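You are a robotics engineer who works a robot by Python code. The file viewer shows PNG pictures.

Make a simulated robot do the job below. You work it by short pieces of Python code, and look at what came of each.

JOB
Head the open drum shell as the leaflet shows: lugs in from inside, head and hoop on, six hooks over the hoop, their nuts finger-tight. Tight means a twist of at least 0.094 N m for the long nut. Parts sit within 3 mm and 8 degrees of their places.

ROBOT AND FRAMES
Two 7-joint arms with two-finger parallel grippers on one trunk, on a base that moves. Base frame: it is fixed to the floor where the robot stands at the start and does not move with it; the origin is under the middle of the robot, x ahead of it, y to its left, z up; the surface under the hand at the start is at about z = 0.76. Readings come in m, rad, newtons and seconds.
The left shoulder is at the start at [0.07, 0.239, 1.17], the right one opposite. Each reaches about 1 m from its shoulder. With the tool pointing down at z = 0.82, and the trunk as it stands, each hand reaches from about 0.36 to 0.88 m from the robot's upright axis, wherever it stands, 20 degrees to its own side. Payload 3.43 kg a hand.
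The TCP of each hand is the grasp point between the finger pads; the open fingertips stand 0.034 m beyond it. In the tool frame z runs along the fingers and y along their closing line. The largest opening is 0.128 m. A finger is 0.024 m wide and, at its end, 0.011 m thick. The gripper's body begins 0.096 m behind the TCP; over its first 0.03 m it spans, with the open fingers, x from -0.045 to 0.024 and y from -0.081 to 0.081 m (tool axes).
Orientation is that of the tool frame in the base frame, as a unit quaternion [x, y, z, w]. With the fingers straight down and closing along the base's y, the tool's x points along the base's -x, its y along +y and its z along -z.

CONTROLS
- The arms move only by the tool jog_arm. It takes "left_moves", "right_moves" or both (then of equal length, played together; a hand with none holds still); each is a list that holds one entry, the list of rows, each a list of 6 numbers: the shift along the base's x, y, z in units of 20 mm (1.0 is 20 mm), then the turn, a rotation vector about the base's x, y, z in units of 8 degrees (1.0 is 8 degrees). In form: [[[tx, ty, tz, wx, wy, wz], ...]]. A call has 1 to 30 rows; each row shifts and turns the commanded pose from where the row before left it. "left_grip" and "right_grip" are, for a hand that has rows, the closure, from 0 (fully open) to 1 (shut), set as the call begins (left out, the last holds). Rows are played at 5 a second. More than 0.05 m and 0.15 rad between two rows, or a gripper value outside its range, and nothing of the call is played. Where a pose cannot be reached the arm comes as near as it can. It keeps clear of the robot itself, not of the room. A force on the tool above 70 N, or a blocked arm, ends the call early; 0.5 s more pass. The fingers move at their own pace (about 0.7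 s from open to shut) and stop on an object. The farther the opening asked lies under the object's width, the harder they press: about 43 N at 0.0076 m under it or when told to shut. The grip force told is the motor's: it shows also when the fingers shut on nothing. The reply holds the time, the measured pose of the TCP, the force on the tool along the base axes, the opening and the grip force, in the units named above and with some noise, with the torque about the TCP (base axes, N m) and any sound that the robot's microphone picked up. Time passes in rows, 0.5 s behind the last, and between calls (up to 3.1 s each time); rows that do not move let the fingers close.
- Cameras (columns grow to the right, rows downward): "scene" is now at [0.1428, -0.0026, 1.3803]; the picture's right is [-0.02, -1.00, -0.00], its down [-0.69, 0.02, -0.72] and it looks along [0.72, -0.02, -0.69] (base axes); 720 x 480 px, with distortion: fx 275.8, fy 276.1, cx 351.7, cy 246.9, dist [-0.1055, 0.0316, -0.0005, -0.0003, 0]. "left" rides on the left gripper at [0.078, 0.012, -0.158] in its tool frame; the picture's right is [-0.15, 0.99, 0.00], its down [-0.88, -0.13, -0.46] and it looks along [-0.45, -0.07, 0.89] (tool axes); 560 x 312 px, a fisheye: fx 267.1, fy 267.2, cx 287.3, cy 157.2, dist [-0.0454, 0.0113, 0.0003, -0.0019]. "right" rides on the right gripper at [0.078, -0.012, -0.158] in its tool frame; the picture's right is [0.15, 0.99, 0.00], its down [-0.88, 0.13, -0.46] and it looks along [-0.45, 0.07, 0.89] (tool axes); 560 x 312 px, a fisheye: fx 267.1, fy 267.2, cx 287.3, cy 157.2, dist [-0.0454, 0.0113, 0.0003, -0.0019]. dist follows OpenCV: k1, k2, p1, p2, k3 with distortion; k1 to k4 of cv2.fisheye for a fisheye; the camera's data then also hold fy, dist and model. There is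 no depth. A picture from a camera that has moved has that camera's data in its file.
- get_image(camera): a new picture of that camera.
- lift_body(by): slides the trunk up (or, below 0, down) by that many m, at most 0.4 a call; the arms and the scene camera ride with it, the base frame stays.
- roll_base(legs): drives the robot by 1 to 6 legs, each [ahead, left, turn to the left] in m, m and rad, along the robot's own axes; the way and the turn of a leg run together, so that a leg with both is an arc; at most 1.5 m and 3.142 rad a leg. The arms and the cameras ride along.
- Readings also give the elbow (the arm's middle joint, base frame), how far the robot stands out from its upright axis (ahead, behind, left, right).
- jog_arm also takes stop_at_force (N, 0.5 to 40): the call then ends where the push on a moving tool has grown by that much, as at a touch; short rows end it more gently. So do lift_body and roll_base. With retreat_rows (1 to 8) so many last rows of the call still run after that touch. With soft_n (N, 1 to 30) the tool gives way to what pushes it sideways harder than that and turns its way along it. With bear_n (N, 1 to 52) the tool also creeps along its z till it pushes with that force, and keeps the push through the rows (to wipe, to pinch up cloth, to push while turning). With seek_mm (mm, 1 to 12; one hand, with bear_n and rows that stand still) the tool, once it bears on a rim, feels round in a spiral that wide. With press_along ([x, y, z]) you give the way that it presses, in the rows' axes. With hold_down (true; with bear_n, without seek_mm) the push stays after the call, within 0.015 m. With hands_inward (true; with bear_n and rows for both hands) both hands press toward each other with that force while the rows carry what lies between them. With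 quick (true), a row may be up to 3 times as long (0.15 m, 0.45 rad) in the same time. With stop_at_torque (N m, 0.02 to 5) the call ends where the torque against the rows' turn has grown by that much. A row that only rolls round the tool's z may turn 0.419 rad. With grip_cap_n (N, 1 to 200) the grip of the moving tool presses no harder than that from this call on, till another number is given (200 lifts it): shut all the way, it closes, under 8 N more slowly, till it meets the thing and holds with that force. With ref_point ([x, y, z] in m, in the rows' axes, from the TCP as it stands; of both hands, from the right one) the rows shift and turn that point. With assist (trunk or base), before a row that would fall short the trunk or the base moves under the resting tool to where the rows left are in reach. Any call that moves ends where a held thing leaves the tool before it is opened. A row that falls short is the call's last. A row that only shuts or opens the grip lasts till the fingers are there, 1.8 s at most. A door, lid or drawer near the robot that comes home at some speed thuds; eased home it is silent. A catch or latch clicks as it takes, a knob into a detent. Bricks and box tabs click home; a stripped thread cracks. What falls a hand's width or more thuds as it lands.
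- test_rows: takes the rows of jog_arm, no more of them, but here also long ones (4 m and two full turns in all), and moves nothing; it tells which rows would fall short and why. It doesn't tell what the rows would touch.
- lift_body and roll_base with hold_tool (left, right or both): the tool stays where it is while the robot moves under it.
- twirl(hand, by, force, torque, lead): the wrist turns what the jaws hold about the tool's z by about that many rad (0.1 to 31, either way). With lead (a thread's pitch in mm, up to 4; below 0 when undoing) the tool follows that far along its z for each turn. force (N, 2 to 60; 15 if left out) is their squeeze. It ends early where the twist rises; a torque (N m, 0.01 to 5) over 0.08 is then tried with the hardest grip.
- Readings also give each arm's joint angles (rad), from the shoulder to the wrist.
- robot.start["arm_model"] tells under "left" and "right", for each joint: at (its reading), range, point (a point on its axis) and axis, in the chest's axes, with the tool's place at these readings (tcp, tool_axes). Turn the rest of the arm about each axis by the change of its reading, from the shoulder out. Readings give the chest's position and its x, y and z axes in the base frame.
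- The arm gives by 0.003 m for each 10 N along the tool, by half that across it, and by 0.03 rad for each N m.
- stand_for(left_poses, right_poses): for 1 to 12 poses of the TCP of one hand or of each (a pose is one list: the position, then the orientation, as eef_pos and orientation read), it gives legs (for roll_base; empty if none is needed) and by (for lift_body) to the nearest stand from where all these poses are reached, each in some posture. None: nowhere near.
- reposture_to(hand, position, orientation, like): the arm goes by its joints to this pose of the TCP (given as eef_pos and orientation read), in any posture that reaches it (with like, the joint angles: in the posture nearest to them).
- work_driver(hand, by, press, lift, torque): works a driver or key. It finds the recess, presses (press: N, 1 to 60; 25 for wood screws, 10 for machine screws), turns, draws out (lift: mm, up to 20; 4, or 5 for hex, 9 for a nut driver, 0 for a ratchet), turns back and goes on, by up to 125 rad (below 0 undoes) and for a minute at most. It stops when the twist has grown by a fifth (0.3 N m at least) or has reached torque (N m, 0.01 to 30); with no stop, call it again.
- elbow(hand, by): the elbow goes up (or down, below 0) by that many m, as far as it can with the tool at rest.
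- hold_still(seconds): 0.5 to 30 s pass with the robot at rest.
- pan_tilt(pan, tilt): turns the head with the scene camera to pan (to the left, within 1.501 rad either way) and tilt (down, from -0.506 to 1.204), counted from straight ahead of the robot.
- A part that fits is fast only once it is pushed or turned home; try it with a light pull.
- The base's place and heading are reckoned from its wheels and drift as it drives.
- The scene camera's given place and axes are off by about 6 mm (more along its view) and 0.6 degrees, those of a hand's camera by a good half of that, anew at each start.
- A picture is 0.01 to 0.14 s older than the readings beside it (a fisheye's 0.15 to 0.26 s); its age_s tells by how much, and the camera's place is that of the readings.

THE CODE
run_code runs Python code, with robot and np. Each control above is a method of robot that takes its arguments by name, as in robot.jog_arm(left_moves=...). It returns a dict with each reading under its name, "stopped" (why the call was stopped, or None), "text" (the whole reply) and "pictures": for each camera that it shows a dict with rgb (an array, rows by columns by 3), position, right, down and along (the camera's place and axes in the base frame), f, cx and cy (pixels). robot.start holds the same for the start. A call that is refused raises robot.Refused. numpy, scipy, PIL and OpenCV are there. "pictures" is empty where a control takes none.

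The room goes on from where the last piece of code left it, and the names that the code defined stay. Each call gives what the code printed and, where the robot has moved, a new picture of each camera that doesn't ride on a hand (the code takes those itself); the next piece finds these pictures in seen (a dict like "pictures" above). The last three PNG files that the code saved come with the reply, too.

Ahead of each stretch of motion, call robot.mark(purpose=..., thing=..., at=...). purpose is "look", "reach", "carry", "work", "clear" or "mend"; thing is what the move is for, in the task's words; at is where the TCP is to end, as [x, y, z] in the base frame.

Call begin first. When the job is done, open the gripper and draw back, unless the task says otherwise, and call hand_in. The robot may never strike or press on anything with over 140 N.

Request:
begin()

```text
The code runs in /workdir/runs/start0.
clock: 0.0
left_eef_pos: [0.5568, 0.3904, 1.1199]
left_orientation: [0.001, 1.0, 0.0, -0.001]
left_ft_force: [-0.1, 0.7, 0.9]
left_ft_torque: [0.01, 0.03, -0.02]
left_gripper_width: 0.1281
left_gripper_force: 0.1
left_joint angles: [1.637, -0.408, 1.133, 1.78, -1.737, -2.011, -1.422]
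left_elbow: [0.4721, 0.098, 1.2102]
right_eef_pos: [0.5081, -0.1199, 1.1147]
right_orientation: [0.0, 1.0, 0.001, -0.001]
right_ft_force: [0.5, -0.5, 0.4]
right_ft_torque: [-0.03, 0.01, -0.01]
right_gripper_width: 0.1281
right_gripper_force: 0.1
right_joint angles: [1.883, 0.572, -1.454, 1.967, -1.218, 1.726, -1.705]
right_elbow: [0.427, -0.4429, 1.2884]
trunk travel left (down, up): [-0.65, 0.29]
robot x, y, heading: [-0.0036, 0.0018, -0.005]
stands out: [0.6, 0.299, 0.471, 0.515]
chest position: [0.0045, -0.0011, 1.1704]
chest axes: [[1.0, 0.0, -0.0044], [0.0, 1.0, 0.0005], [0.0044, -0.0005, 1.0]]
head pan, tilt: [-0.021, 0.761]
at 0 s; pictures: scene
```

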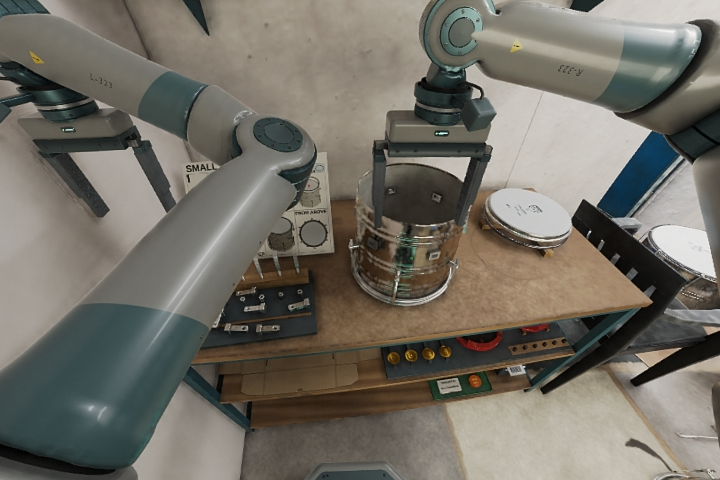

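```python
from PIL import Image
import cv2, json
print(robot.start.keys())
print(robot.start['arm_model'])
def save(p,name,scale=1):
    im=Image.fromarray(p['rgb'])
    if scale!=1: im=im.resize((int(im.width*scale),int(im.height*scale)),Image.LANCZOS)
    im.save(name)
pics={}
for c in ['scene','left','right']:
    r=robot.get_image(camera=c)
    p=r['pictures'][c]; pics[c]=p
    print({k:v for k,v in p.items() if k!='rgb'})
    save(p,c+'0.png',2.5)
print(r.keys()); print(r['text'])
```

```text
dict_keys(['stopped', 'text', 'clock', 'left_eef_pos', 'left_orientation', 'left_ft_force', 'left_ft_torque', 'left_gripper_width', 'left_gripper_force', 'left_joint angles', 'left_elbow', 'right_eef_pos', 'right_orientation', 'right_ft_force', 'right_ft_torque', 'right_gripper_width', 'right_gripper_force', 'right_joint angles', 'right_elbow', 'trunk travel left (down, up)', 'robot x, y, heading', 'stands out', 'chest position', 'chest axes', 'head pan, tilt', 'pictures', 'arm_model'])
{'left': {'at': [1.6366, -0.40771, 1.13202, 1.77989, -1.73608, -2.01097, -1.42209], 'range': [[-1.15192, 2.96706], [-0.40143, 2.56563], [-2.56563, 2.56563], [0.03491, 2.51327], [-2.86234, 2.86234], [-2.00713, 2.00713], [-3.00197, 3.00197]], 'point': [[0.0648, 0.1639, 0.0006], [0.0648, 0.24, 0.0005], [0.1825, 0.1891, 0.0088], [0.4679, 0.0973, 0.0429], [0.5134, 0.1867, 0.0938], [0.5434, 0.3917, 0.1912], [0.5438, 0.3916, 0.1362]], 'axis': [[0.0, -1.0, 0.0005], [-0.0702, 0.0005, 0.9975], [-0.9158, 0.3965, -0.0647], [-0.2316, -0.3896, 0.8914], [-0.1309, -0.8955, -0.4254], [0.9889, -0.1482, 0.0076], [-0.0074, 0.0018, 1.0]], 'slides': [False, False, False, False, False, False, False], 'tcp': [0.5451, 0.3913, -0.0448], 'tool_axes': [[-1.0, 0.0001, -0.0074], [0.0001, 1.0, -0.0018], [0.0074, -0.0018, -1.0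]]}, 'right': {'at': [1.88269, 0.57317, -1.45403, 1.96681, -1.21807, 1.72613, -1.70449], 'range': [[-1.15192, 2.96706], [-0.40143, 2.56563], [-2.56563, 2.56563], [0.03491, 2.51327], [-2.86234, 2.86234], [-2.00713, 2.00713], [-3.00197, 3.00197]], 'point': [[0.0648, -0.1627, 0.0007], [0.0648, -0.2389, 0.0008], [0.1674, -0.3086, 0.0344], [0.4224, -0.4439, 0.1219], [0.4665, -0.3443, 0.15], [0.4965, -0.1201, 0.1856], [0.4969, -0.1202, 0.1306]], 'axis': [[0.0, -1.0, 0.0005], [0.3111, -0.0005, -0.9504], [0.7985, -0.5422, 0.2616], [-0.369, -0.0974, 0.9243], [0.1308, 0.9792, 0.1554], [-0.991, 0.1336, -0.0079], [0.0079, -0.0004, -1.0]], 'slides': [False, False, False, False, False, False, False], 'tcp': [0.4983, -0.1202, -0.0504], 'tool_axes': [[-1.0, 0.0004, -0.0079], [0.0004, 1.0, -0.0004], [0.0079, -0.0004, -1.0]]}}
{'position': array([ 0.1428, -0.0026,  1.3803]), 'right': array([-2.180e-02, -9.998e-01, -4.000e-04]), 'down': array([-0.6921,  0.0153, -0.7216]), 'along': array([ 0.7214, -0.0154, -0.6923]), 'f': 275.8, 'cx': 351.7, 'cy': 246.9, 'fy': 276.1, 'dist': array([-0.1055,  0.0316, -0.0005, -0.0003,  0.    ]), 'model': 'radial', 'age_s': 0.049}
{'position': array([0.4765, 0.4016, 1.2783]), 'right': array([ 1.466e-01,  9.892e-01, -8.000e-04]), 'down': array([ 0.8811, -0.1302,  0.4547]), 'along': array([ 0.4496, -0.0674, -0.8907]), 'f': 267.1, 'cx': 287.3, 'cy': 157.2, 'fy': 267.2, 'dist': array([-0.0454,  0.0113,  0.0003, -0.0019]), 'model': 'fisheye', 'age_s': 0.209}
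{'position': array([ 0.4306, -0.1325,  1.2727]), 'right': array([-0.1456,  0.9894,  0.0012]), 'down': array([0.8811, 0.1291, 0.4548]), 'along': array([ 0.4499,  0.0672, -0.8906]), 'f': 267.1, 'cx': 287.3, 'cy': 157.2, 'fy': 267.2, 'dist': array([-0.0454,  0.0113,  0.0003, -0.0019]), 'model': 'fisheye', 'age_s': 0.219}
dict_keys(['stopped', 'text', 'taken', 'pictures'])
taken
at 0 s; pictures: scene0.png, left0.png, right0.png
```

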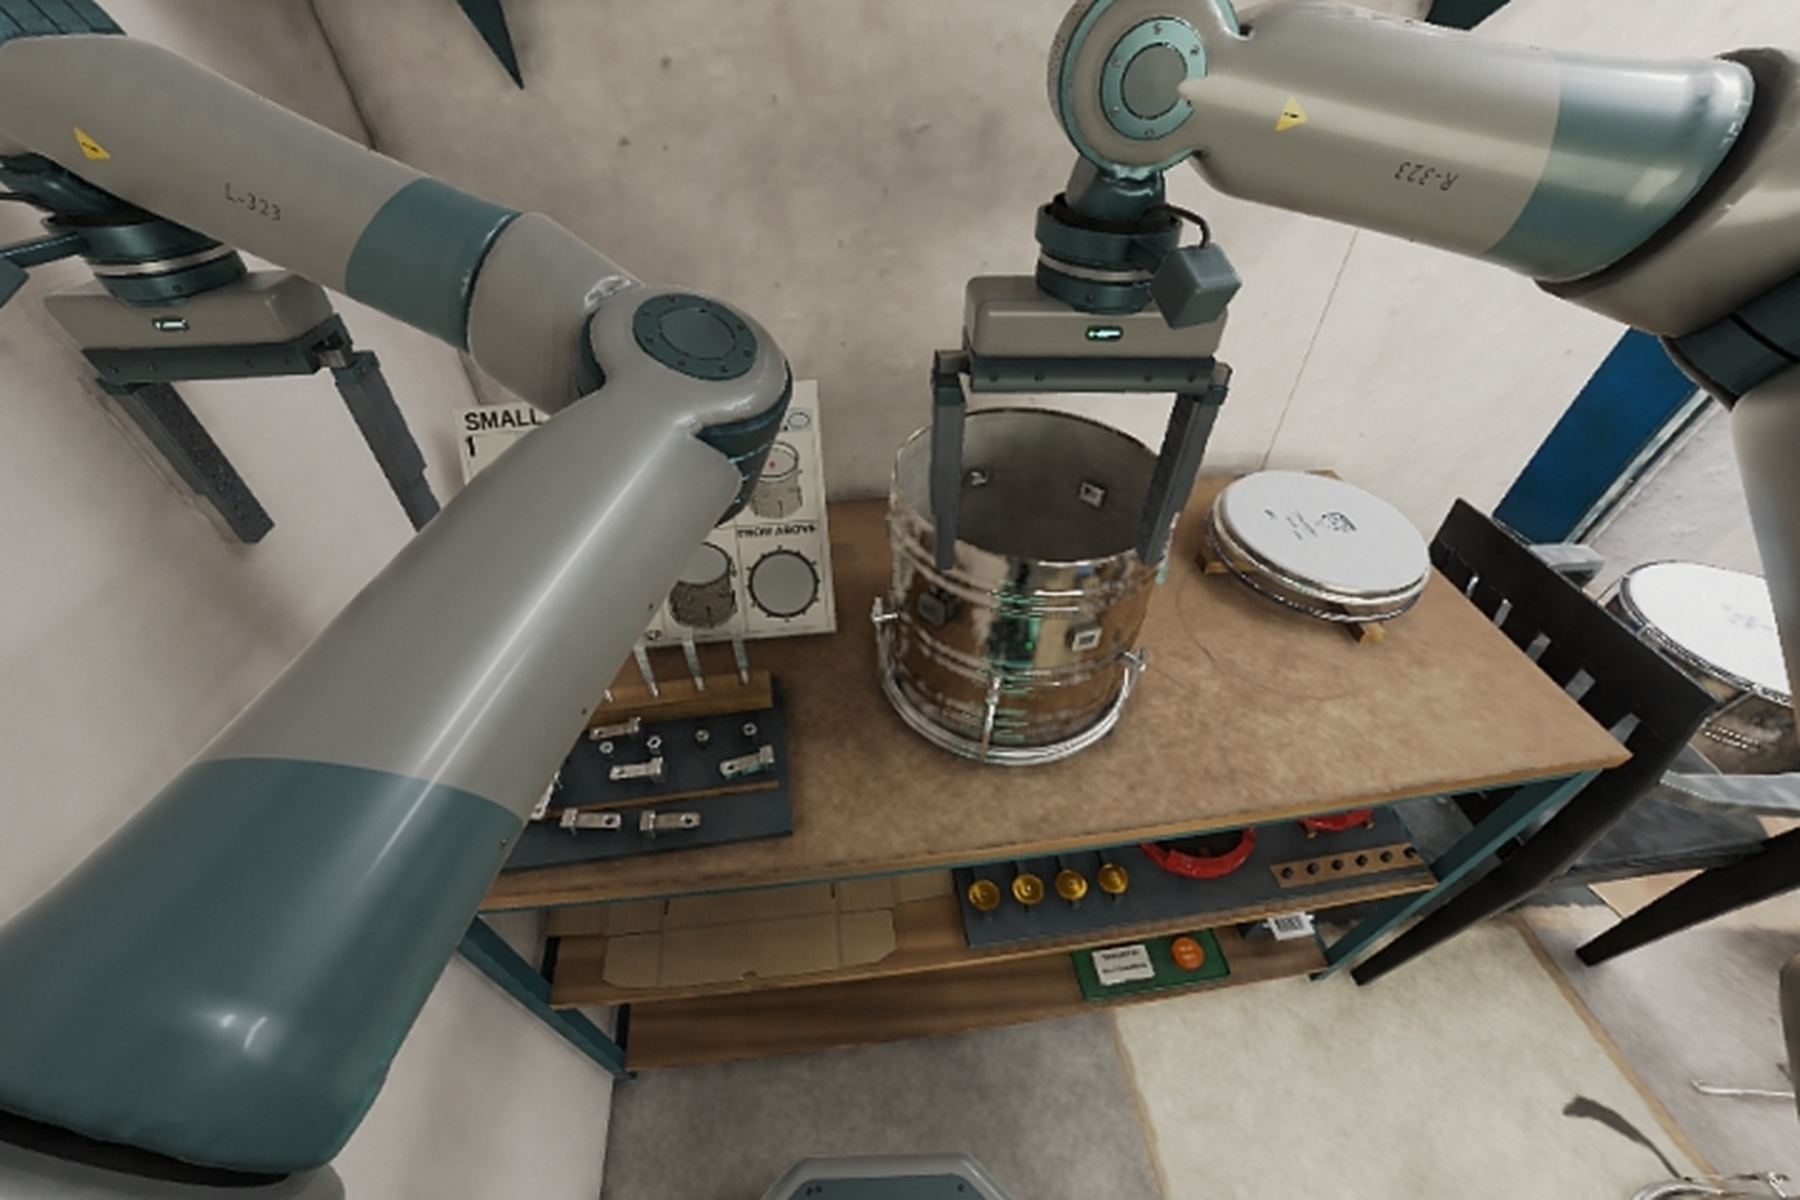

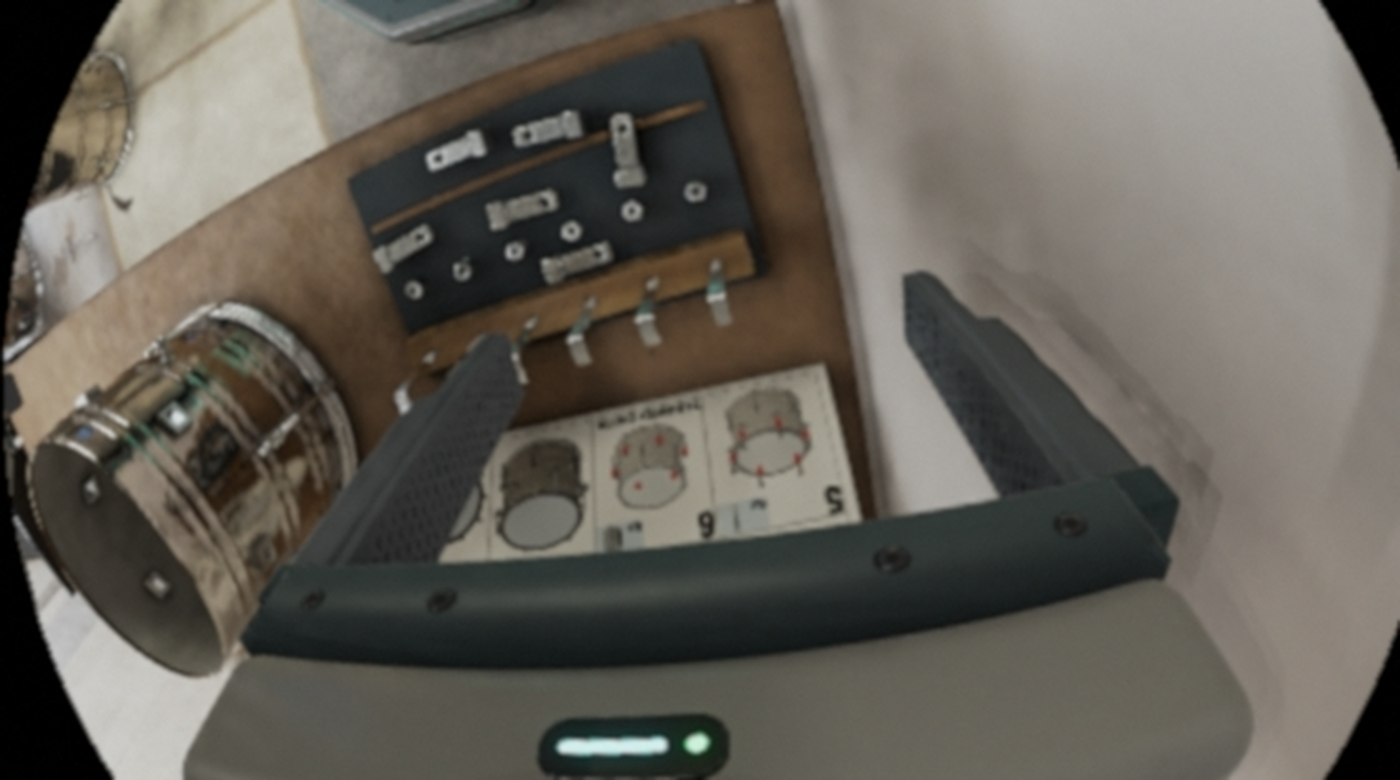

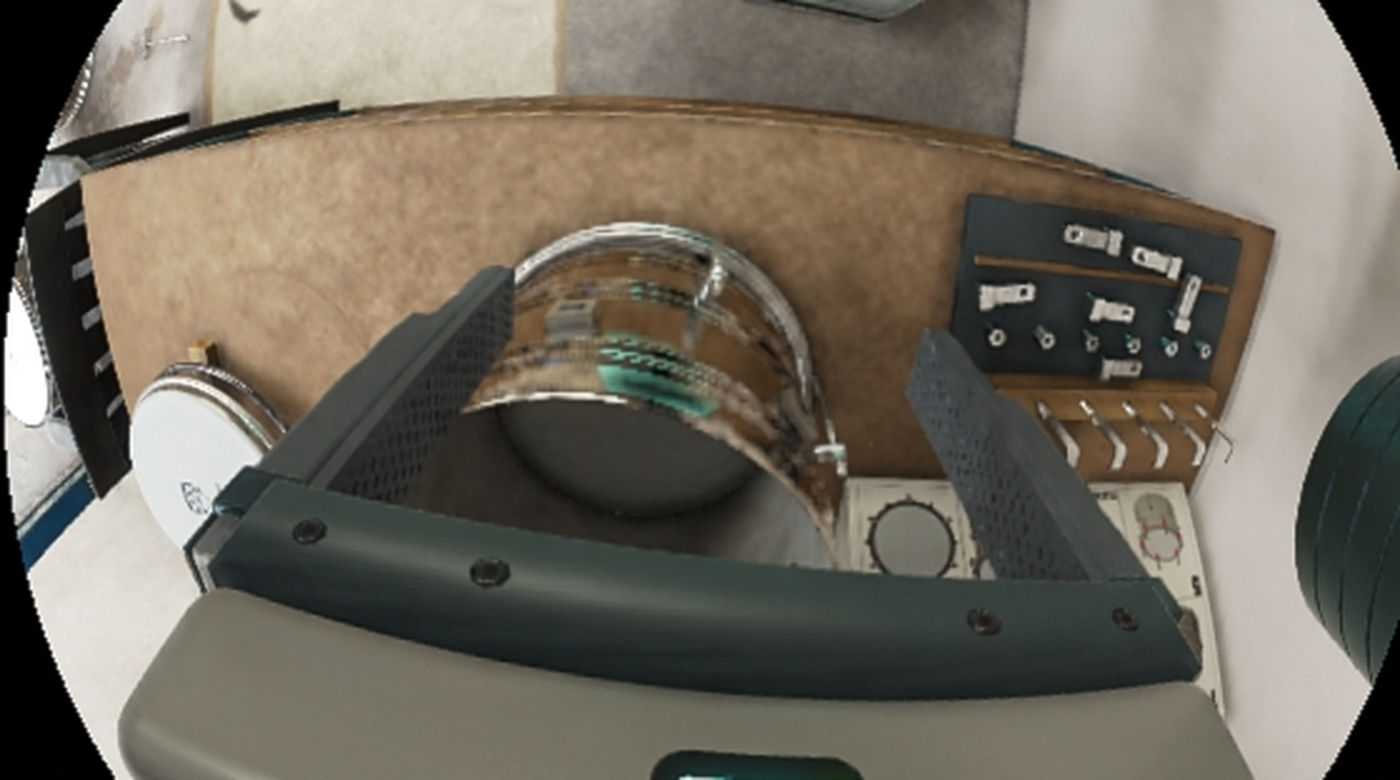

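```python
lib = r'''
import numpy as np, cv2
from PIL import Image, ImageDraw
from scipy.spatial.transform import Rotation as Rot
def Rm(p): 
    R=np.array([p['right'],p['down'],p['along']],float)
    u,s,vt=np.linalg.svd(R); return u@vt
def projc(p,Xc):
    Xc=np.atleast_2d(Xc); d=p['dist']
    if p['model']=='fisheye':
        r=np.hypot(Xc[:,0],Xc[:,1]); th=np.arctan2(r,Xc[:,2])
        t2=th*th; td=th*(1+d[0]*t2+d[1]*t2**2+d[2]*t2**3+d[3]*t2**4)
        s=td/np.maximum(r,1e-12); x=Xc[:,0]*s; y=Xc[:,1]*s
    else:
        a=Xc[:,0]/Xc[:,2]; b=Xc[:,1]/Xc[:,2]; r2=a*a+b*b
        k=1+d[0]*r2+d[1]*r2**2+d[4]*r2**3
        x=a*k+2*d[2]*a*b+d[3]*(r2+2*a*a); y=b*k+d[2]*(r2+2*b*b)+2*d[3]*a*b
    return np.stack([p['f']*x+p['cx'],p['fy']*y+p['cy']],1)
def proj(p,X):
    X=np.atleast_2d(np.array(X,float)); return projc(p,(X-p['position'])@Rm(p).T)
def rayc(p,uv):
    uv=np.atleast_2d(np.array(uv,float)); d=p['dist']
    x=(uv[:,0]-p['cx'])/p['f']; y=(uv[:,1]-p['cy'])/p['fy']
    if p['model']=='fisheye':
        td=np.hypot(x,y); th=td.copy()
        for i in range(30):
            t2=th*th; th=td/(1+d[0]*t2+d[1]*t2**2+d[2]*t2**3+d[3]*t2**4)
        s=np.sin(th)/np.maximum(td,1e-12); v=np.stack([x*s,y*s,np.cos(th)],1)
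    else:
        a=x.copy(); b=y.copy()
        for i in range(60):
            r2=a*a+b*b; k=1+d[0]*r2+d[1]*r2**2+d[4]*r2**3
            a,b=(x-2*d[2]*a*b-d[3]*(r2+2*a*a))/k,(y-d[2]*(r2+2*b*b)-2*d[3]*a*b)/k
        v=np.stack([a,b,np.ones_like(a)],1); v/=np.linalg.norm(v,axis=1)[:,None]
    return v
def ray(p,uv): return rayc(p,uv)@Rm(p)
def onz(p,uv,z):
    v=ray(p,uv); t=(z-p['position'][2])/v[:,2]; return p['position']+v*t[:,None]
def onplane(p,uv,P0,n):
    v=ray(p,uv); t=((np.array(P0)-p['position'])@n)/(v@n); return p['position']+v*t[:,None]
def tri(obs):
    A=np.zeros((3,3)); b=np.zeros(3)
    for p,uv in obs:
        v=ray(p,uv)[0]; M=np.eye(3)-np.outer(v,v); A+=M; b+=M@p['position']
    X=np.linalg.solve(A,b)
    return X,[np.round(proj(p,X)[0]-np.array(uv),1).tolist() for p,uv in obs]
def crop(p,box,scale,name=None,grid=10,gamma=1.0,pts=None,lines=None):
    x0,y0,x1,y1=[int(v) for v in box]
    rgb=p['rgb'].astype(np.float32)
    W=int((x1-x0)*scale); H=int((y1-y0)*scale)
    mx,my=np.meshgrid(x0+np.arange(W)/scale,y0+np.arange(H)/scale)
    o=cv2.remap(rgb,mx.astype(np.float32),my.astype(np.float32),cv2.INTER_CUBIC)
    o=(np.clip(o/255,0,1)**gamma*255).astype(np.uint8)
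    im=Image.fromarray(o); dr=ImageDraw.Draw(im)
    if grid:
        for u in range((x0//grid+1)*grid,x1,grid):
            dr.line([((u-x0)*scale,0),((u-x0)*scale,8)],fill=(255,255,0)); dr.text(((u-x0)*scale+2,8),str(u),fill=(255,255,0))
            for v in range((y0//grid+1)*grid,y1,grid): 
                dr.point([((u-x0)*scale+a,(v-y0)*scale+b) for a,b in((0,0),(1,0),(0,1),(-1,0),(0,-1))],fill=(0,255,255))
        for v in range((y0//grid+1)*grid,y1,grid):
            dr.line([(0,(v-y0)*scale),(8,(v-y0)*scale)],fill=(255,255,0)); dr.text((10,(v-y0)*scale-5),str(v),fill=(255,255,0))
    if pts is not None:
        for u,v in proj(p,pts):
            a,b=(u-x0)*scale,(v-y0)*scale; dr.ellipse([a-2,b-2,a+2,b+2],outline=(255,0,0))
    if lines is not None:
        for L in lines:
            q=proj(p,L); dr.line([((u-x0)*scale,(v-y0)*scale) for u,v in q],fill=(255,0,255))
    if name: im.save(name)
    return im
def planeview(p,O,ex,ey,w,h,res,name=None,gamma=1.0):
    # O top-left corner
    W=int(w/res);H=int(h/res)
    a,b=np.meshgrid(np.arange(W)*res,np.arange(H)*res)
    X=np.array(O)+a.reshape(-1,1)*np.array(ex)+b.reshape(-1,1)*np.array(ey)
    uv=proj(p,X).reshape(H,W,2).astype(np.float32)
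    o=cv2.remap(p['rgb'].astype(np.float32),uv[...,0],uv[...,1],cv2.INTER_CUBIC)
    o=(np.clip(o/255,0,1)**gamma*255).astype(np.uint8)
    im=Image.fromarray(o)
    if name: im.save(name)
    return im
def topview(p,x0,x1,y0,y1,z,res,name=None,grid=0.02,gamma=1.0,lines=None):
    im=planeview(p,[x1,y1,z],[0,-1,0],[-1,0,0],y1-y0,x1-x0,res,gamma=gamma); dr=ImageDraw.Draw(im)
    if grid:
        xs=np.arange(np.ceil(x0/grid),np.floor(x1/grid)+1)*grid; ys=np.arange(np.ceil(y0/grid),np.floor(y1/grid)+1)*grid
        for x in xs:
            dr.text((2,(x1-x)/res-5),'%.3f'%x,fill=(255,255,0))
            for y in ys: dr.point([((y1-y)/res+a,(x1-x)/res+b) for a,b in((0,0),(1,0),(0,1),(-1,0),(0,-1))],fill=(0,255,255))
        for y in ys: dr.text(((y1-y)/res-12,2),'%.3f'%y,fill=(255,255,0))
    if lines is not None:
        for L in lines: dr.line([((y1-q[1])/res,(x1-q[0])/res) for q in L],fill=(255,0,255))
    if name: im.save(name)
    return im
def circle(c,r,n=90,nrm=None):
    t=np.linspace(0,2*np.pi,n); return np.array(c)+r*np.stack([np.cos(t),np.sin(t),0*t],1)
'''
open('lib.py','w').write(lib); exec(lib)
def snap(cam,n=6):
    ps=[robot.get_image(camera=cam)['pictures'][cam] for i in range(n)]
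    p=dict(ps[-1]); p['rgb']=np.mean([q['rgb'].astype(np.float32) for q in ps],0)
    for k in ['position','right','down','along']: p[k]=np.mean([q[k] for q in ps],0)
    return p
S0=snap('scene',8); L0=snap('left',8); R0=snap('right',8)
crop(S0,(330,140,500,320),6,'a.png')
crop(S0,(180,140,350,360),5,'b.png')
crop(S0,(470,170,600,270),9,'c.png')
print(onz(S0,[(650,303),(192,362),(535,189)],0.76))
print(onz(L0,[(311,1),(340,150)],0.76),onz(R0,[(510,93),(33,71)],0.76))
```

```text
[[ 0.53571189 -0.87241163  0.76      ]
 [ 0.40777858  0.36645338  0.76      ]
 [ 1.14021786 -0.83526084  0.76      ]]
[[0.41960169 0.45450903 0.76      ]
 [0.73752099 0.47868444 0.76      ]] [[ 0.41676655  0.45893816  0.76      ]
 [ 0.52015598 -0.85863196  0.76      ]]
at 0 s; pictures: a.png, b.png, c.png
```

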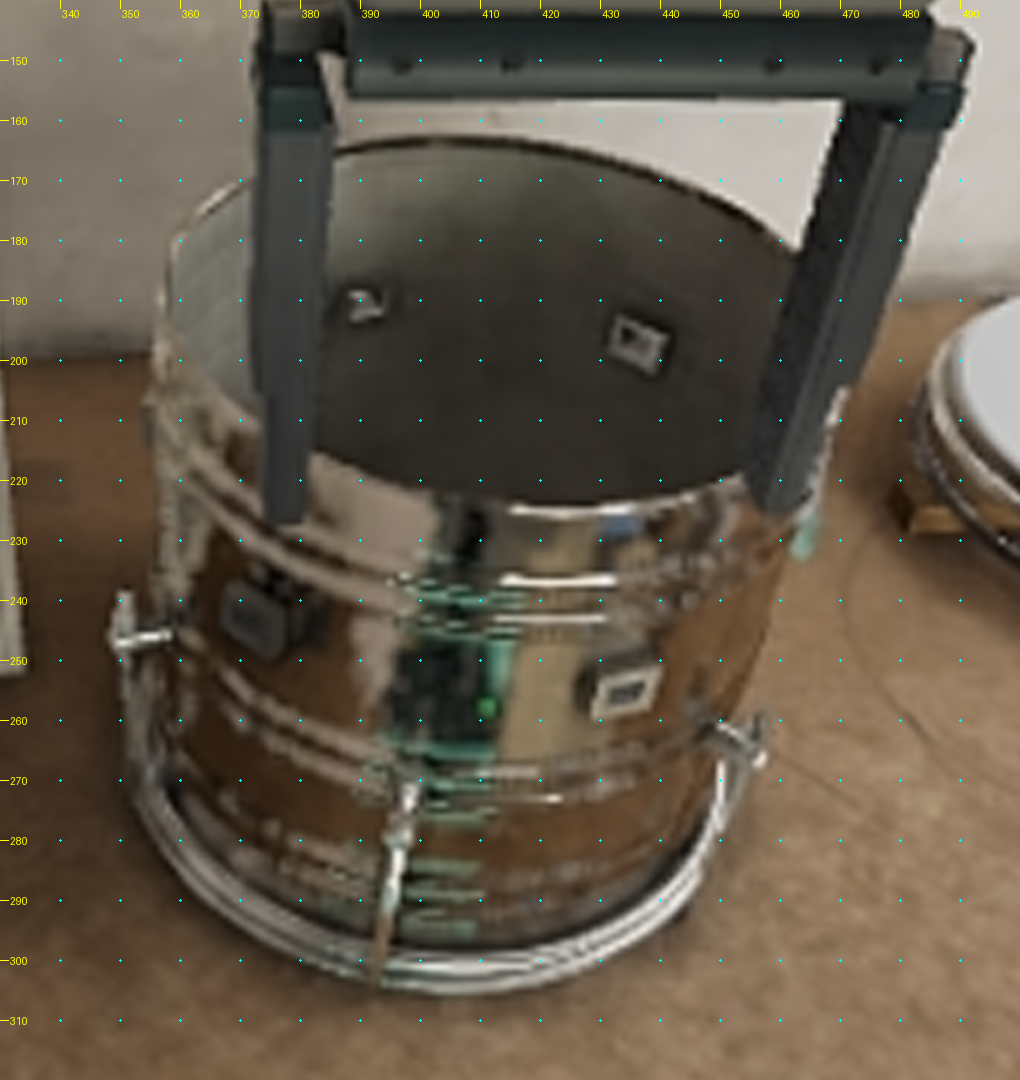

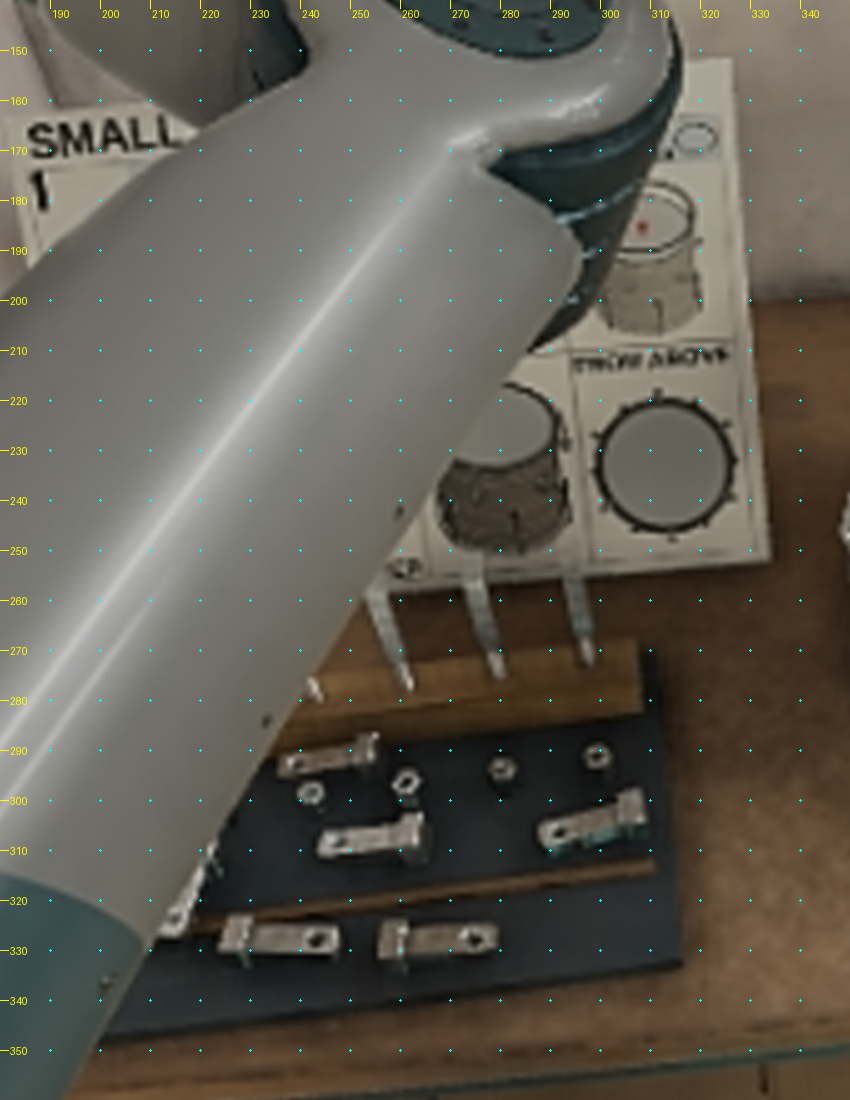

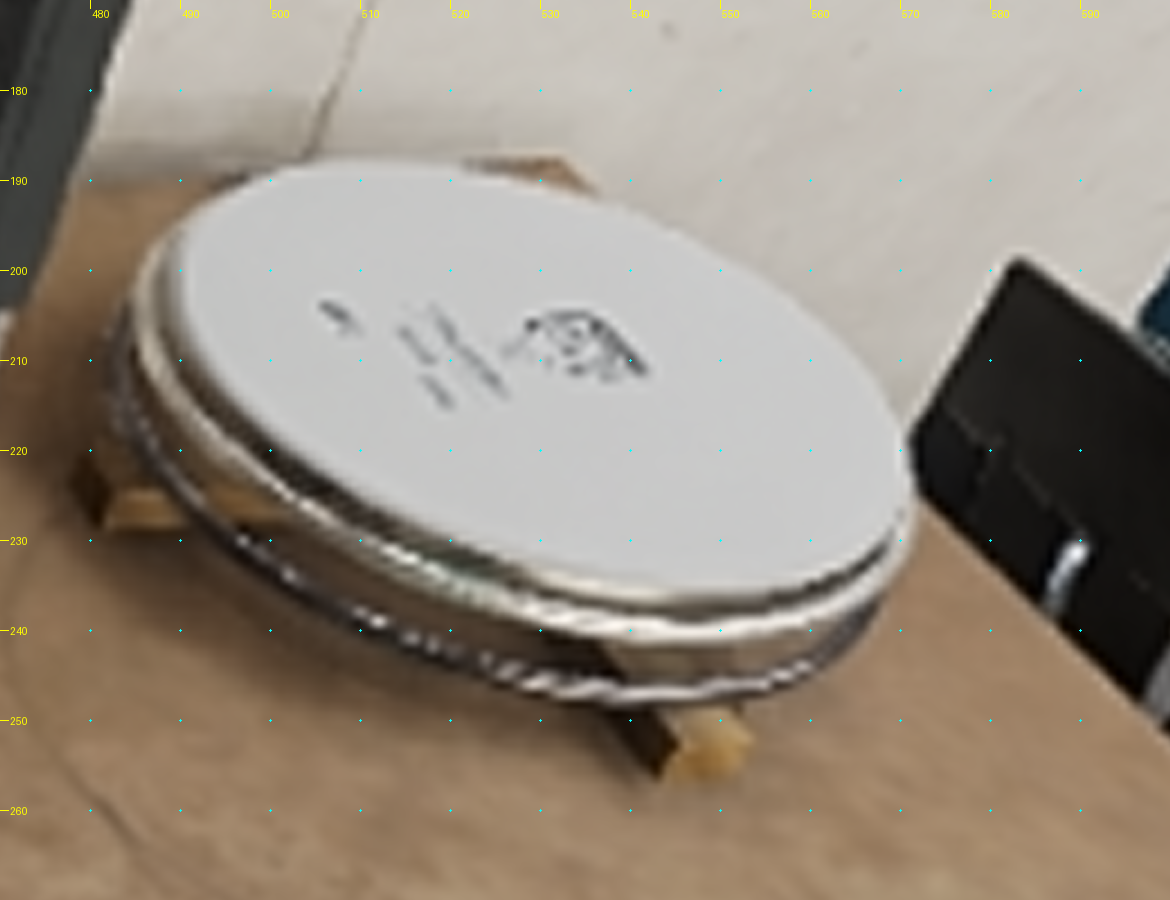

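```python
crop(L0,(120,0,360,240),5,'a.png',gamma=0.8)
crop(R0,(320,60,530,290),5,'b.png',gamma=0.8)
crop(R0,(170,70,370,240),6,'c.png',gamma=0.7)
```

```text
at 0 s; pictures: a.png, b.png, c.png
```

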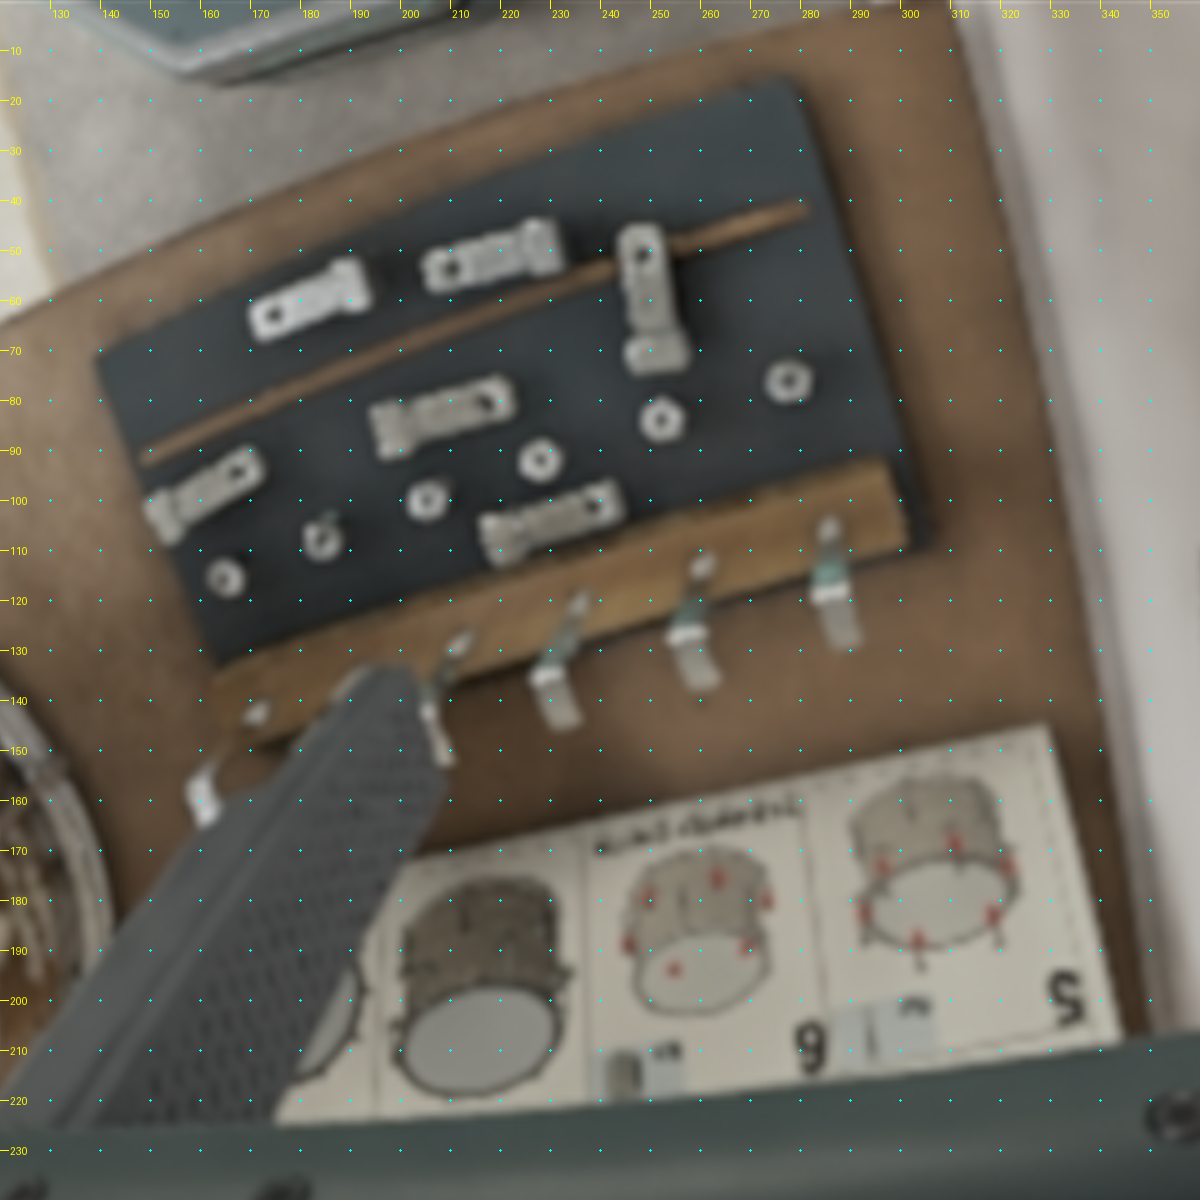

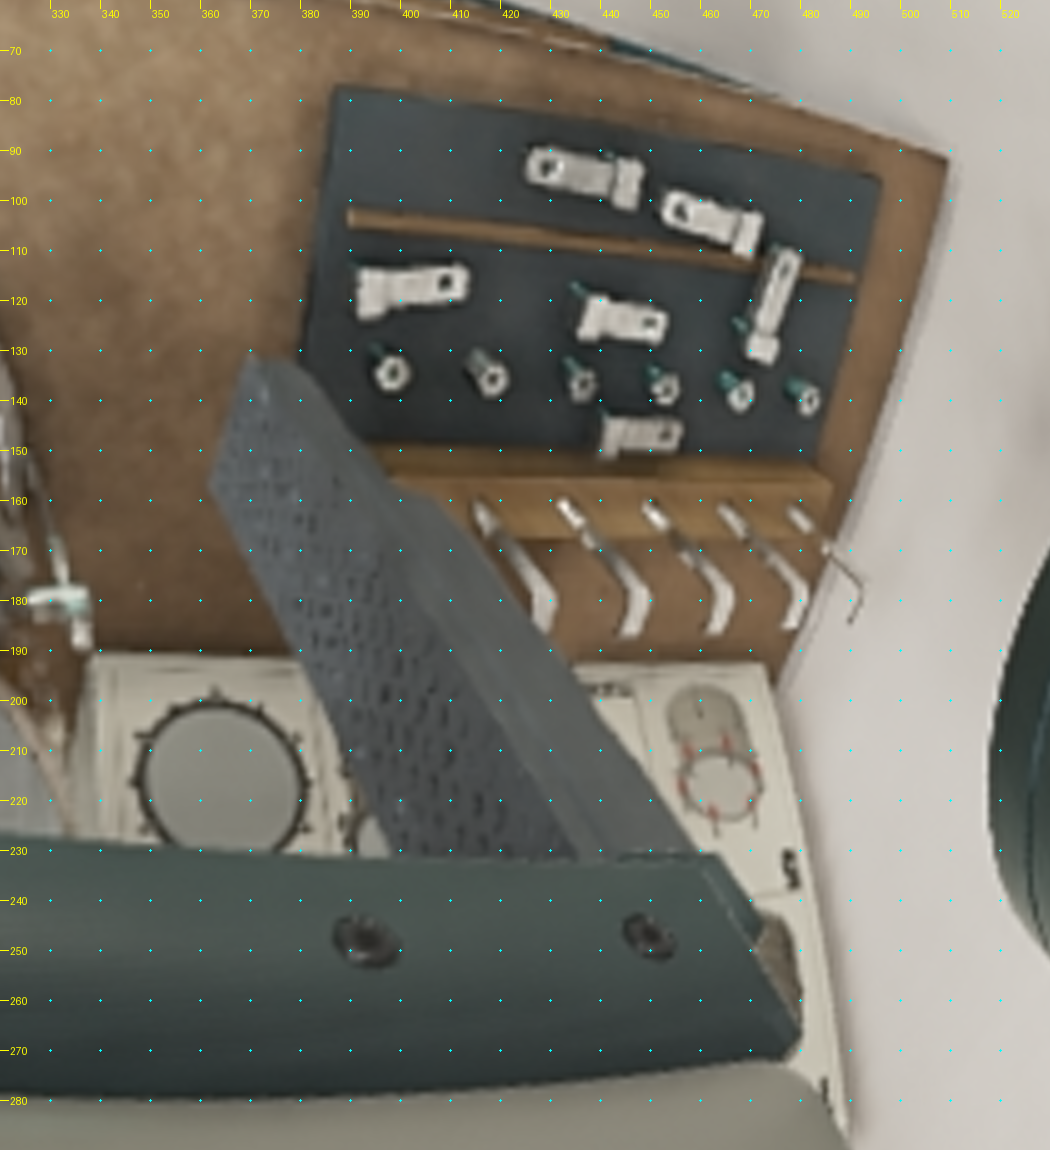

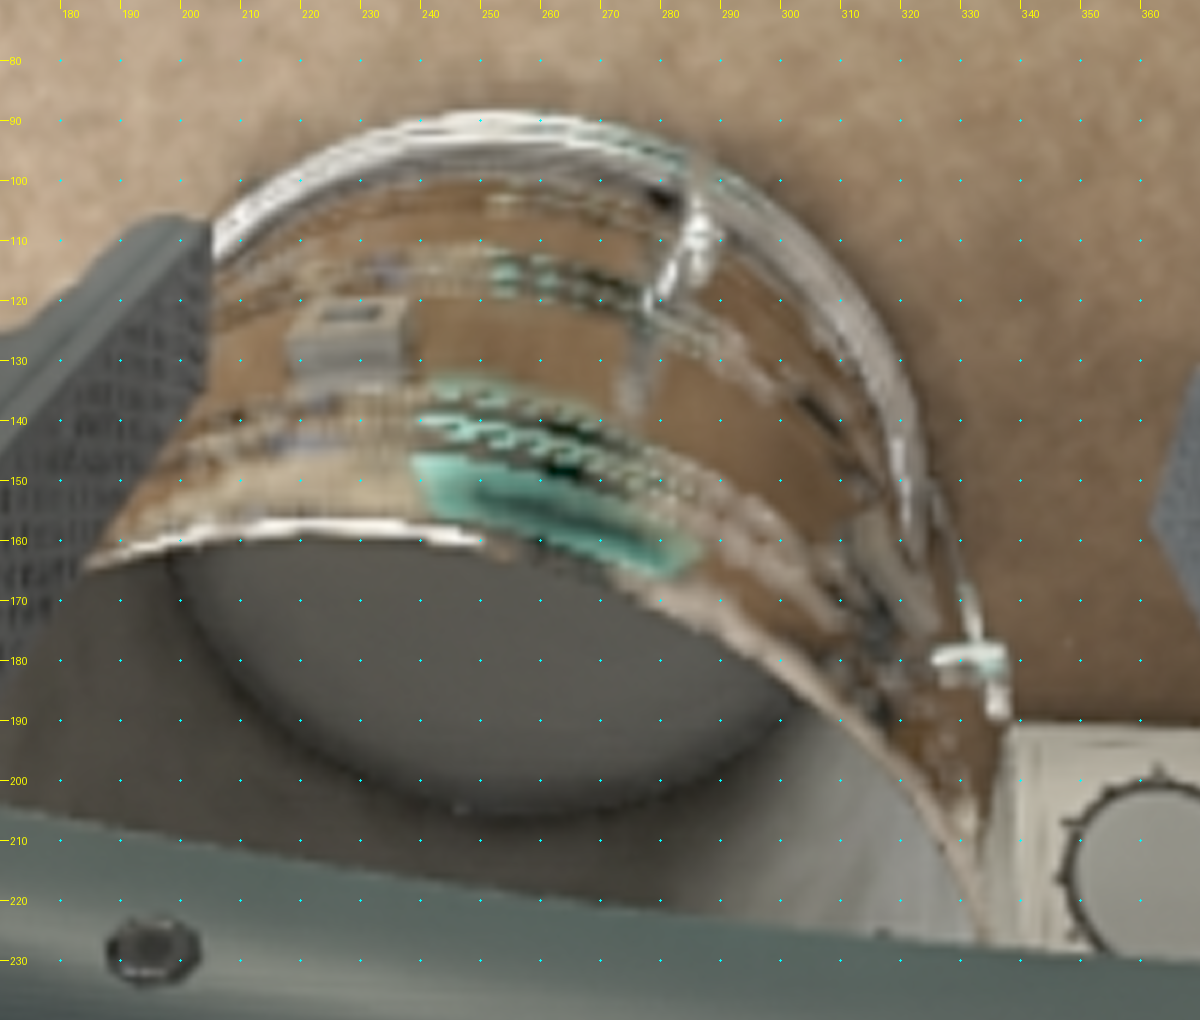

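```python
np.set_printoptions(precision=4,suppress=True,linewidth=160)
O={'A':[(275,328),(175,63),(429.5,93.2)],'B':[(243.5,328),(210,53.7),(456,102.2)],'C':[(292,306.3),(168,94),(409,116.3)],
'D':[(248.5,308.5),(217,80.5),(450,124.5)],'E':[(240,292.6),(240,101.3),(453,147)],'F':[(215,323.5),(248.3,50.5),(477,112.5)],
'N1':[(299.5,291),(165.3,115.7),(398.4,134.5)],'N2':[(280.5,293.7),(184.5,108),(418.3,135.7)],'N3':[(261.3,296.3),(205.4,100),(436.3,136.7)],
'N4':[(242.2,298.5),(228,92),(453,137.7)],'N5':[None,(252.3,84),(468,139)],'N6':[None,(277.7,76.3),(481.6,139.8)],
'tray_fr':[(316.5,333),(138.8,71.5),(387,77.3)],'tray_fl':[None,(277.5,14.5),(496,95.5)],'table_fl':[None,(311,0),(509.5,92)],
'leaf_bl':[None,(329.3,144.7),(473,193)],'leaf_br':[(333.7,251.8),None,(338.5,190.7)],
'h2base':[(279.8,275.5),None,(415.5,161)],'h3base':[(262,277.7),(212.8,127.3),(432.3,160.5)],'h4base':[(243.5,280),(236.3,119.3),(449.3,161)],'h5base':[None,(260.8,112),(464.3,161.5)],'h6base':[None,(286,104),(478.5,162)],
'h4tip':[None,(233.5,145.5),(463,186.3)],'h4bend':[None,(229.7,135),(464.7,179)],'h5tip':[None,(261,137),(478,185.3)],'h5bend':[None,(257.4,126.5),(480.3,177.5)]}
for k,v in O.items():
    X,e=tri([(p,uv) for p,uv in zip([S0,L0,R0],v) if uv is not None]); print(k,X,e)
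from scipy.optimize import least_squares
rimS=[(357,197),(359,182),(370,170),(390,164),(405,163),(430,166),(450,175),(461,183),(450,222),(425,225),(400,222),(385,216),(365,205)]
rimR=[(186,163),(200,160),(225,157.7),(248,160),(270,167),(290,177.5),(310,192),(323,207),(333,225)]
def res(x):
    o=[]
    for p,uv in((S0,rimS),(R0,rimR)):
        X=onz(p,uv,x[2]); o+=list(np.hypot(X[:,0]-x[0],X[:,1]-x[1])-x[3])
    return o
s=least_squares(res,[0.65,-0.15,1.0,0.13]); print(s.x,np.round(s.fun*1000,1))
print(tri([(S0,(434.5,255)),(R0,(228.5,122.2))]))
```

```text
A [0.4879 0.1767 0.7807] [[0.2, -0.5], [0.2, -0.9], [-0.2, 0.2]]
B [0.488  0.2537 0.7825] [[0.6, -0.9], [0.6, -0.8], [-0.0, -0.4]]
C [0.5482 0.1431 0.7807] [[-0.0, 0.4], [-0.2, -0.0], [0.1, 0.5]]
D [0.5429 0.2556 0.7829] [[-0.1, -0.3], [0.1, -0.6], [-0.3, 0.1]]
E [0.5942 0.2913 0.7813] [[0.2, 0.0], [0.1, 0.2], [0.2, -0.2]]
F [0.4967 0.3271 0.7861] [[0.7, -0.3], [0.4, -1.1], [0.1, 0.4]]
N1 [0.5905 0.127  0.7886] [[0.0, 0.6], [-0.2, -0.0], [0.1, 0.8]]
N2 [0.5835 0.1764 0.7886] [[0.2, 0.2], [0.0, -0.1], [0.2, 0.3]]
N3 [0.5763 0.2256 0.7886] [[0.6, -0.1], [0.3, -0.1], [0.4, 0.0]]
N4 [0.5692 0.2747 0.7896] [[0.8, -0.2], [0.5, -0.2], [0.5, -0.1]]
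N5 [0.5632 0.3226 0.7899] [[0.0, 0.4], [0.1, -0.3]]
N6 [0.5564 0.3716 0.7902] [[0.0, 0.4], [0.1, -0.3]]
tray_fr [0.4818 0.077  0.7647] [[-0.1, -0.2], [-0.1, -1.0], [-0.5, 0.7]]
tray_fl [0.4393 0.3886 0.7741] [[-0.0, -0.0], [-0.0, 0.0]]
table_fl [0.4162 0.4549 0.7603] [[-0.0, -0.7], [-0.2, 0.4]]
leaf_bl [0.721  0.4553 0.7664] [[0.0, 1.1], [0.2, -0.8]]
leaf_br [0.758  0.0388 0.7667] [[0.7, 0.7], [0.8, 1.0]]
h2base [0.6393 0.1859 0.7976] [[0.1, 0.2], [0.2, 0.2]]
h3base [0.6307 0.2313 0.7999] [[1.0, 0.0], [0.5, -0.4], [0.7, 0.3]]
h4base [0.6234 0.2818 0.7999] [[0.9, -0.1], [0.5, 0.0], [0.6, -0.2]]
h5base [0.6177 0.33   0.7998] [[0.0, 0.5], [0.1, -0.4]]
h6base [0.6097 0.3791 0.8027] [[0.1, 1.1], [0.2, -0.8]]
h4tip [0.6453 0.2848 0.8758] [[0.0, 0.4], [0.1, -0.3]]
h4bend [0.6274 0.2818 0.8734] [[0.0, 0.9], [0.2, -0.7]]
h5tip [0.6381 0.3337 0.8752] [[0.0, 0.7], [0.1, -0.5]]
h5bend [0.6192 0.3311 0.8736] [[0.0, 0.5], [0.1, -0.3]]
[ 0.6952 -0.1598  1.0337  0.1323] [ 5.  -0.7  2.5  1.2  1.   2.1 -4.3 -4.4  0.9 -0.9 -1.  -4.3  0.5  3.5  2.7  2.9  2.7  1.1 -1.1 -2.4 -3.7 -3.7]
(array([ 0.5495, -0.189 ,  0.9621]), [[0.0, 0.0], [0.1, 0.0]])
at 0 s; pictures: none, as the robot has not moved
```

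```python
import time
print('wall-floor',onz(S0,[(245.5,432),(244,455),(243,478)],0.0))
print(onz(R0,[(406,55),(410,20),(411,2)],0.0))
print('back edge',onz(S0,[(335,200),(355,199),(478,190),(533,188)],0.76))
lib2=r'''
from scipy.optimize import least_squares
AM=robot.start['arm_model']
def fk(h,q,chest=None):
    m=AM[h]; R=np.eye(3); t=np.zeros(3); pts=[];axs=[]
    for i in range(7):
        a=np.array(m['axis'][i]); a=a/np.linalg.norm(a); p=np.array(m['point'][i])
        pts.append(R@p+t); axs.append(R@a)
        Ri=Rot.from_rotvec(a*(q[i]-m['at'][i])).as_matrix()
        t=R@(p-Ri@p)+t; R=R@Ri
    P=R@np.array(m['tcp'])+t; A=R@np.array(m['tool_axes']).T
    pts=np.array(pts);axs=np.array(axs)
    if chest is not None:
        c,C=chest; P=C@P+c; A=C@A; pts=pts@C.T+c; axs=axs@C.T
    return P,A,pts,axs
def chest_of(r): return np.array(r['chest position']),np.array(r['chest axes']).T
def chest_at(x,y,th,z=1.17): return np.array([x,y,z]),Rot.from_euler('z',th).as_matrix()
def ik(h,P,A,q0,chest,w=0.002,margin=0.03):
    rg=np.array(AM[h]['range']); lo=rg[:,0]+margin; hi=rg[:,1]-margin
    q=np.clip(np.array(q0,float),lo,hi)
    for it in range(80):
        p,a,pts,axs=fk(h,q,chest)
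        e=np.r_[P-p,0.25*Rot.from_matrix(A@a.T).as_rotvec()]
        if np.linalg.norm(e)<2e-4: break
        J=np.vstack([np.cross(axs,p-pts).T,0.25*axs.T])
        free=np.ones(7,bool)
        for k in range(4):
            Jf=J*free; dq=Jf.T@np.linalg.solve(Jf@Jf.T+1e-4*np.eye(6),e)
            bad=free&(((q<=lo+1e-6)&(dq<0))|((q>=hi-1e-6)&(dq>0)))
            if not bad.any(): break
            free&=~bad
        m=np.abs(dq).max()
        if m>0.3: dq*=0.3/m
        q=np.clip(q+dq,lo,hi)
    return q,np.linalg.norm(e)
def toolR(z,y=None,x=None):
    z=np.array(z,float); z/=np.linalg.norm(z)
    if y is not None:
        y=np.array(y,float); y-=z*(y@z); y/=np.linalg.norm(y); x=np.cross(y,z)
    else:
        x=np.array(x,float); x-=z*(x@z); x/=np.linalg.norm(x); y=np.cross(z,x)
    return np.array([x,y,z]).T
def uv(deg): return np.array([np.cos(np.radians(deg)),np.sin(np.radians(deg)),0])
def down(yaw): return toolR([0,0,-1],x=-uv(yaw))
def quat(A): return Rot.from_matrix(A).as_quat().tolist()
def pose(r,h): return np.array(r[h+'_eef_pos']),Rot.from_quat(r[h+'_orientation']).as_matrix()
'''
open('lib2.py','w').write(lib2); exec(lib2)
st=robot.start
for h in ['left','right']:
    P,A,pts,axs=fk(h,st[h+'_joint angles'],chest_of(st)); print(P,st[h+'_eef_pos']); print(pts)
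    P,A,pts,axs=fk(h,np.zeros(7)); print('zero',P,'\n',A,'\n',pts,'\n',axs)
print([m for m in dir(robot) if not m.startswith('_')])
```

```text
wall-floor [[0.4152 0.4595 0.    ]
 [0.3286 0.4465 0.    ]
 [0.2498 0.4324 0.    ]]
[[0.4143 0.4717 0.    ]
 [0.2266 0.4563 0.    ]
 [0.1287 0.4454 0.    ]]
back edge [[ 1.0588  0.0439  0.76  ]
 [ 1.0639 -0.0355  0.76  ]
 [ 1.128  -0.5641  0.76  ]
 [ 1.1483 -0.83    0.76  ]]
[0.5492 0.39   1.1233] [0.5568, 0.3904, 1.1199]
[[0.0693 0.1628 1.1708]
 [0.0693 0.2389 1.1707]
 [0.187  0.188  1.1785]
 [0.4725 0.0961 1.2114]
 [0.5183 0.1855 1.2621]
 [0.5488 0.3905 1.3593]
 [0.5489 0.3904 1.3043]]
zero [ 0.0693  0.2395 -1.0005] 
 [[-1.      0.0001  0.0047]
 [ 0.0001  1.     -0.0005]
 [-0.0047 -0.0005 -1.    ]] 
 [[ 0.0648  0.1639  0.0006]
 [ 0.0647  0.24    0.0006]
 [ 0.0653  0.24   -0.1279]
 [ 0.0993  0.2398 -0.4277]
 [ 0.0672  0.2397 -0.5356]
 [ 0.0683  0.2396 -0.7645]
 [ 0.0685  0.2396 -0.8195]] 
 [[ 0.     -1.      0.0005]
 [ 1.      0.      0.0045]
 [-0.0045  0.0005  1.    ]
 [-0.     -1.      0.0005]
 [-0.0046  0.0005  1.    ]
 [-0.     -1.      0.0005]
 [-0.0047  0.0005  1.    ]]
[ 0.5024 -0.1208  1.1178] [0.5081, -0.1199, 1.1147]
[[ 0.0693 -0.1638  1.1707]
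 [ 0.0693 -0.24    1.1708]
 [ 0.1721 -0.3096  1.204 ]
 [ 0.4276 -0.4446  1.2904]
 [ 0.4717 -0.345   1.3183]
 [ 0.5016 -0.1207  1.3538]
 [ 0.5017 -0.1208  1.2988]]
zero [ 0.0694 -0.2394 -1.0003] 
 [[-1.     -0.      0.0045]
 [-0.      1.     -0.0006]
 [-0.0045 -0.0006 -1.    ]] 
 [[ 0.0648 -0.1627  0.0007]
 [ 0.0649 -0.2389  0.0007]
 [ 0.0654 -0.239  -0.1278]
 [ 0.0994 -0.2391 -0.4275]
 [ 0.0673 -0.2392 -0.5353]
 [ 0.0683 -0.2393 -0.7643]
 [ 0.0686 -0.2393 -0.8193]] 
 [[ 0.     -1.      0.0005]
 [-1.     -0.     -0.0044]
 [ 0.0044 -0.0005 -1.    ]
 [ 0.     -1.      0.0006]
 [ 0.0045 -0.0006 -1.    ]
 [ 0.0001 -1.      0.0006]
 [ 0.0045 -0.0006 -1.    ]]
['Refused', 'start']
at 0 s; pictures: none, as the robot has not moved
```

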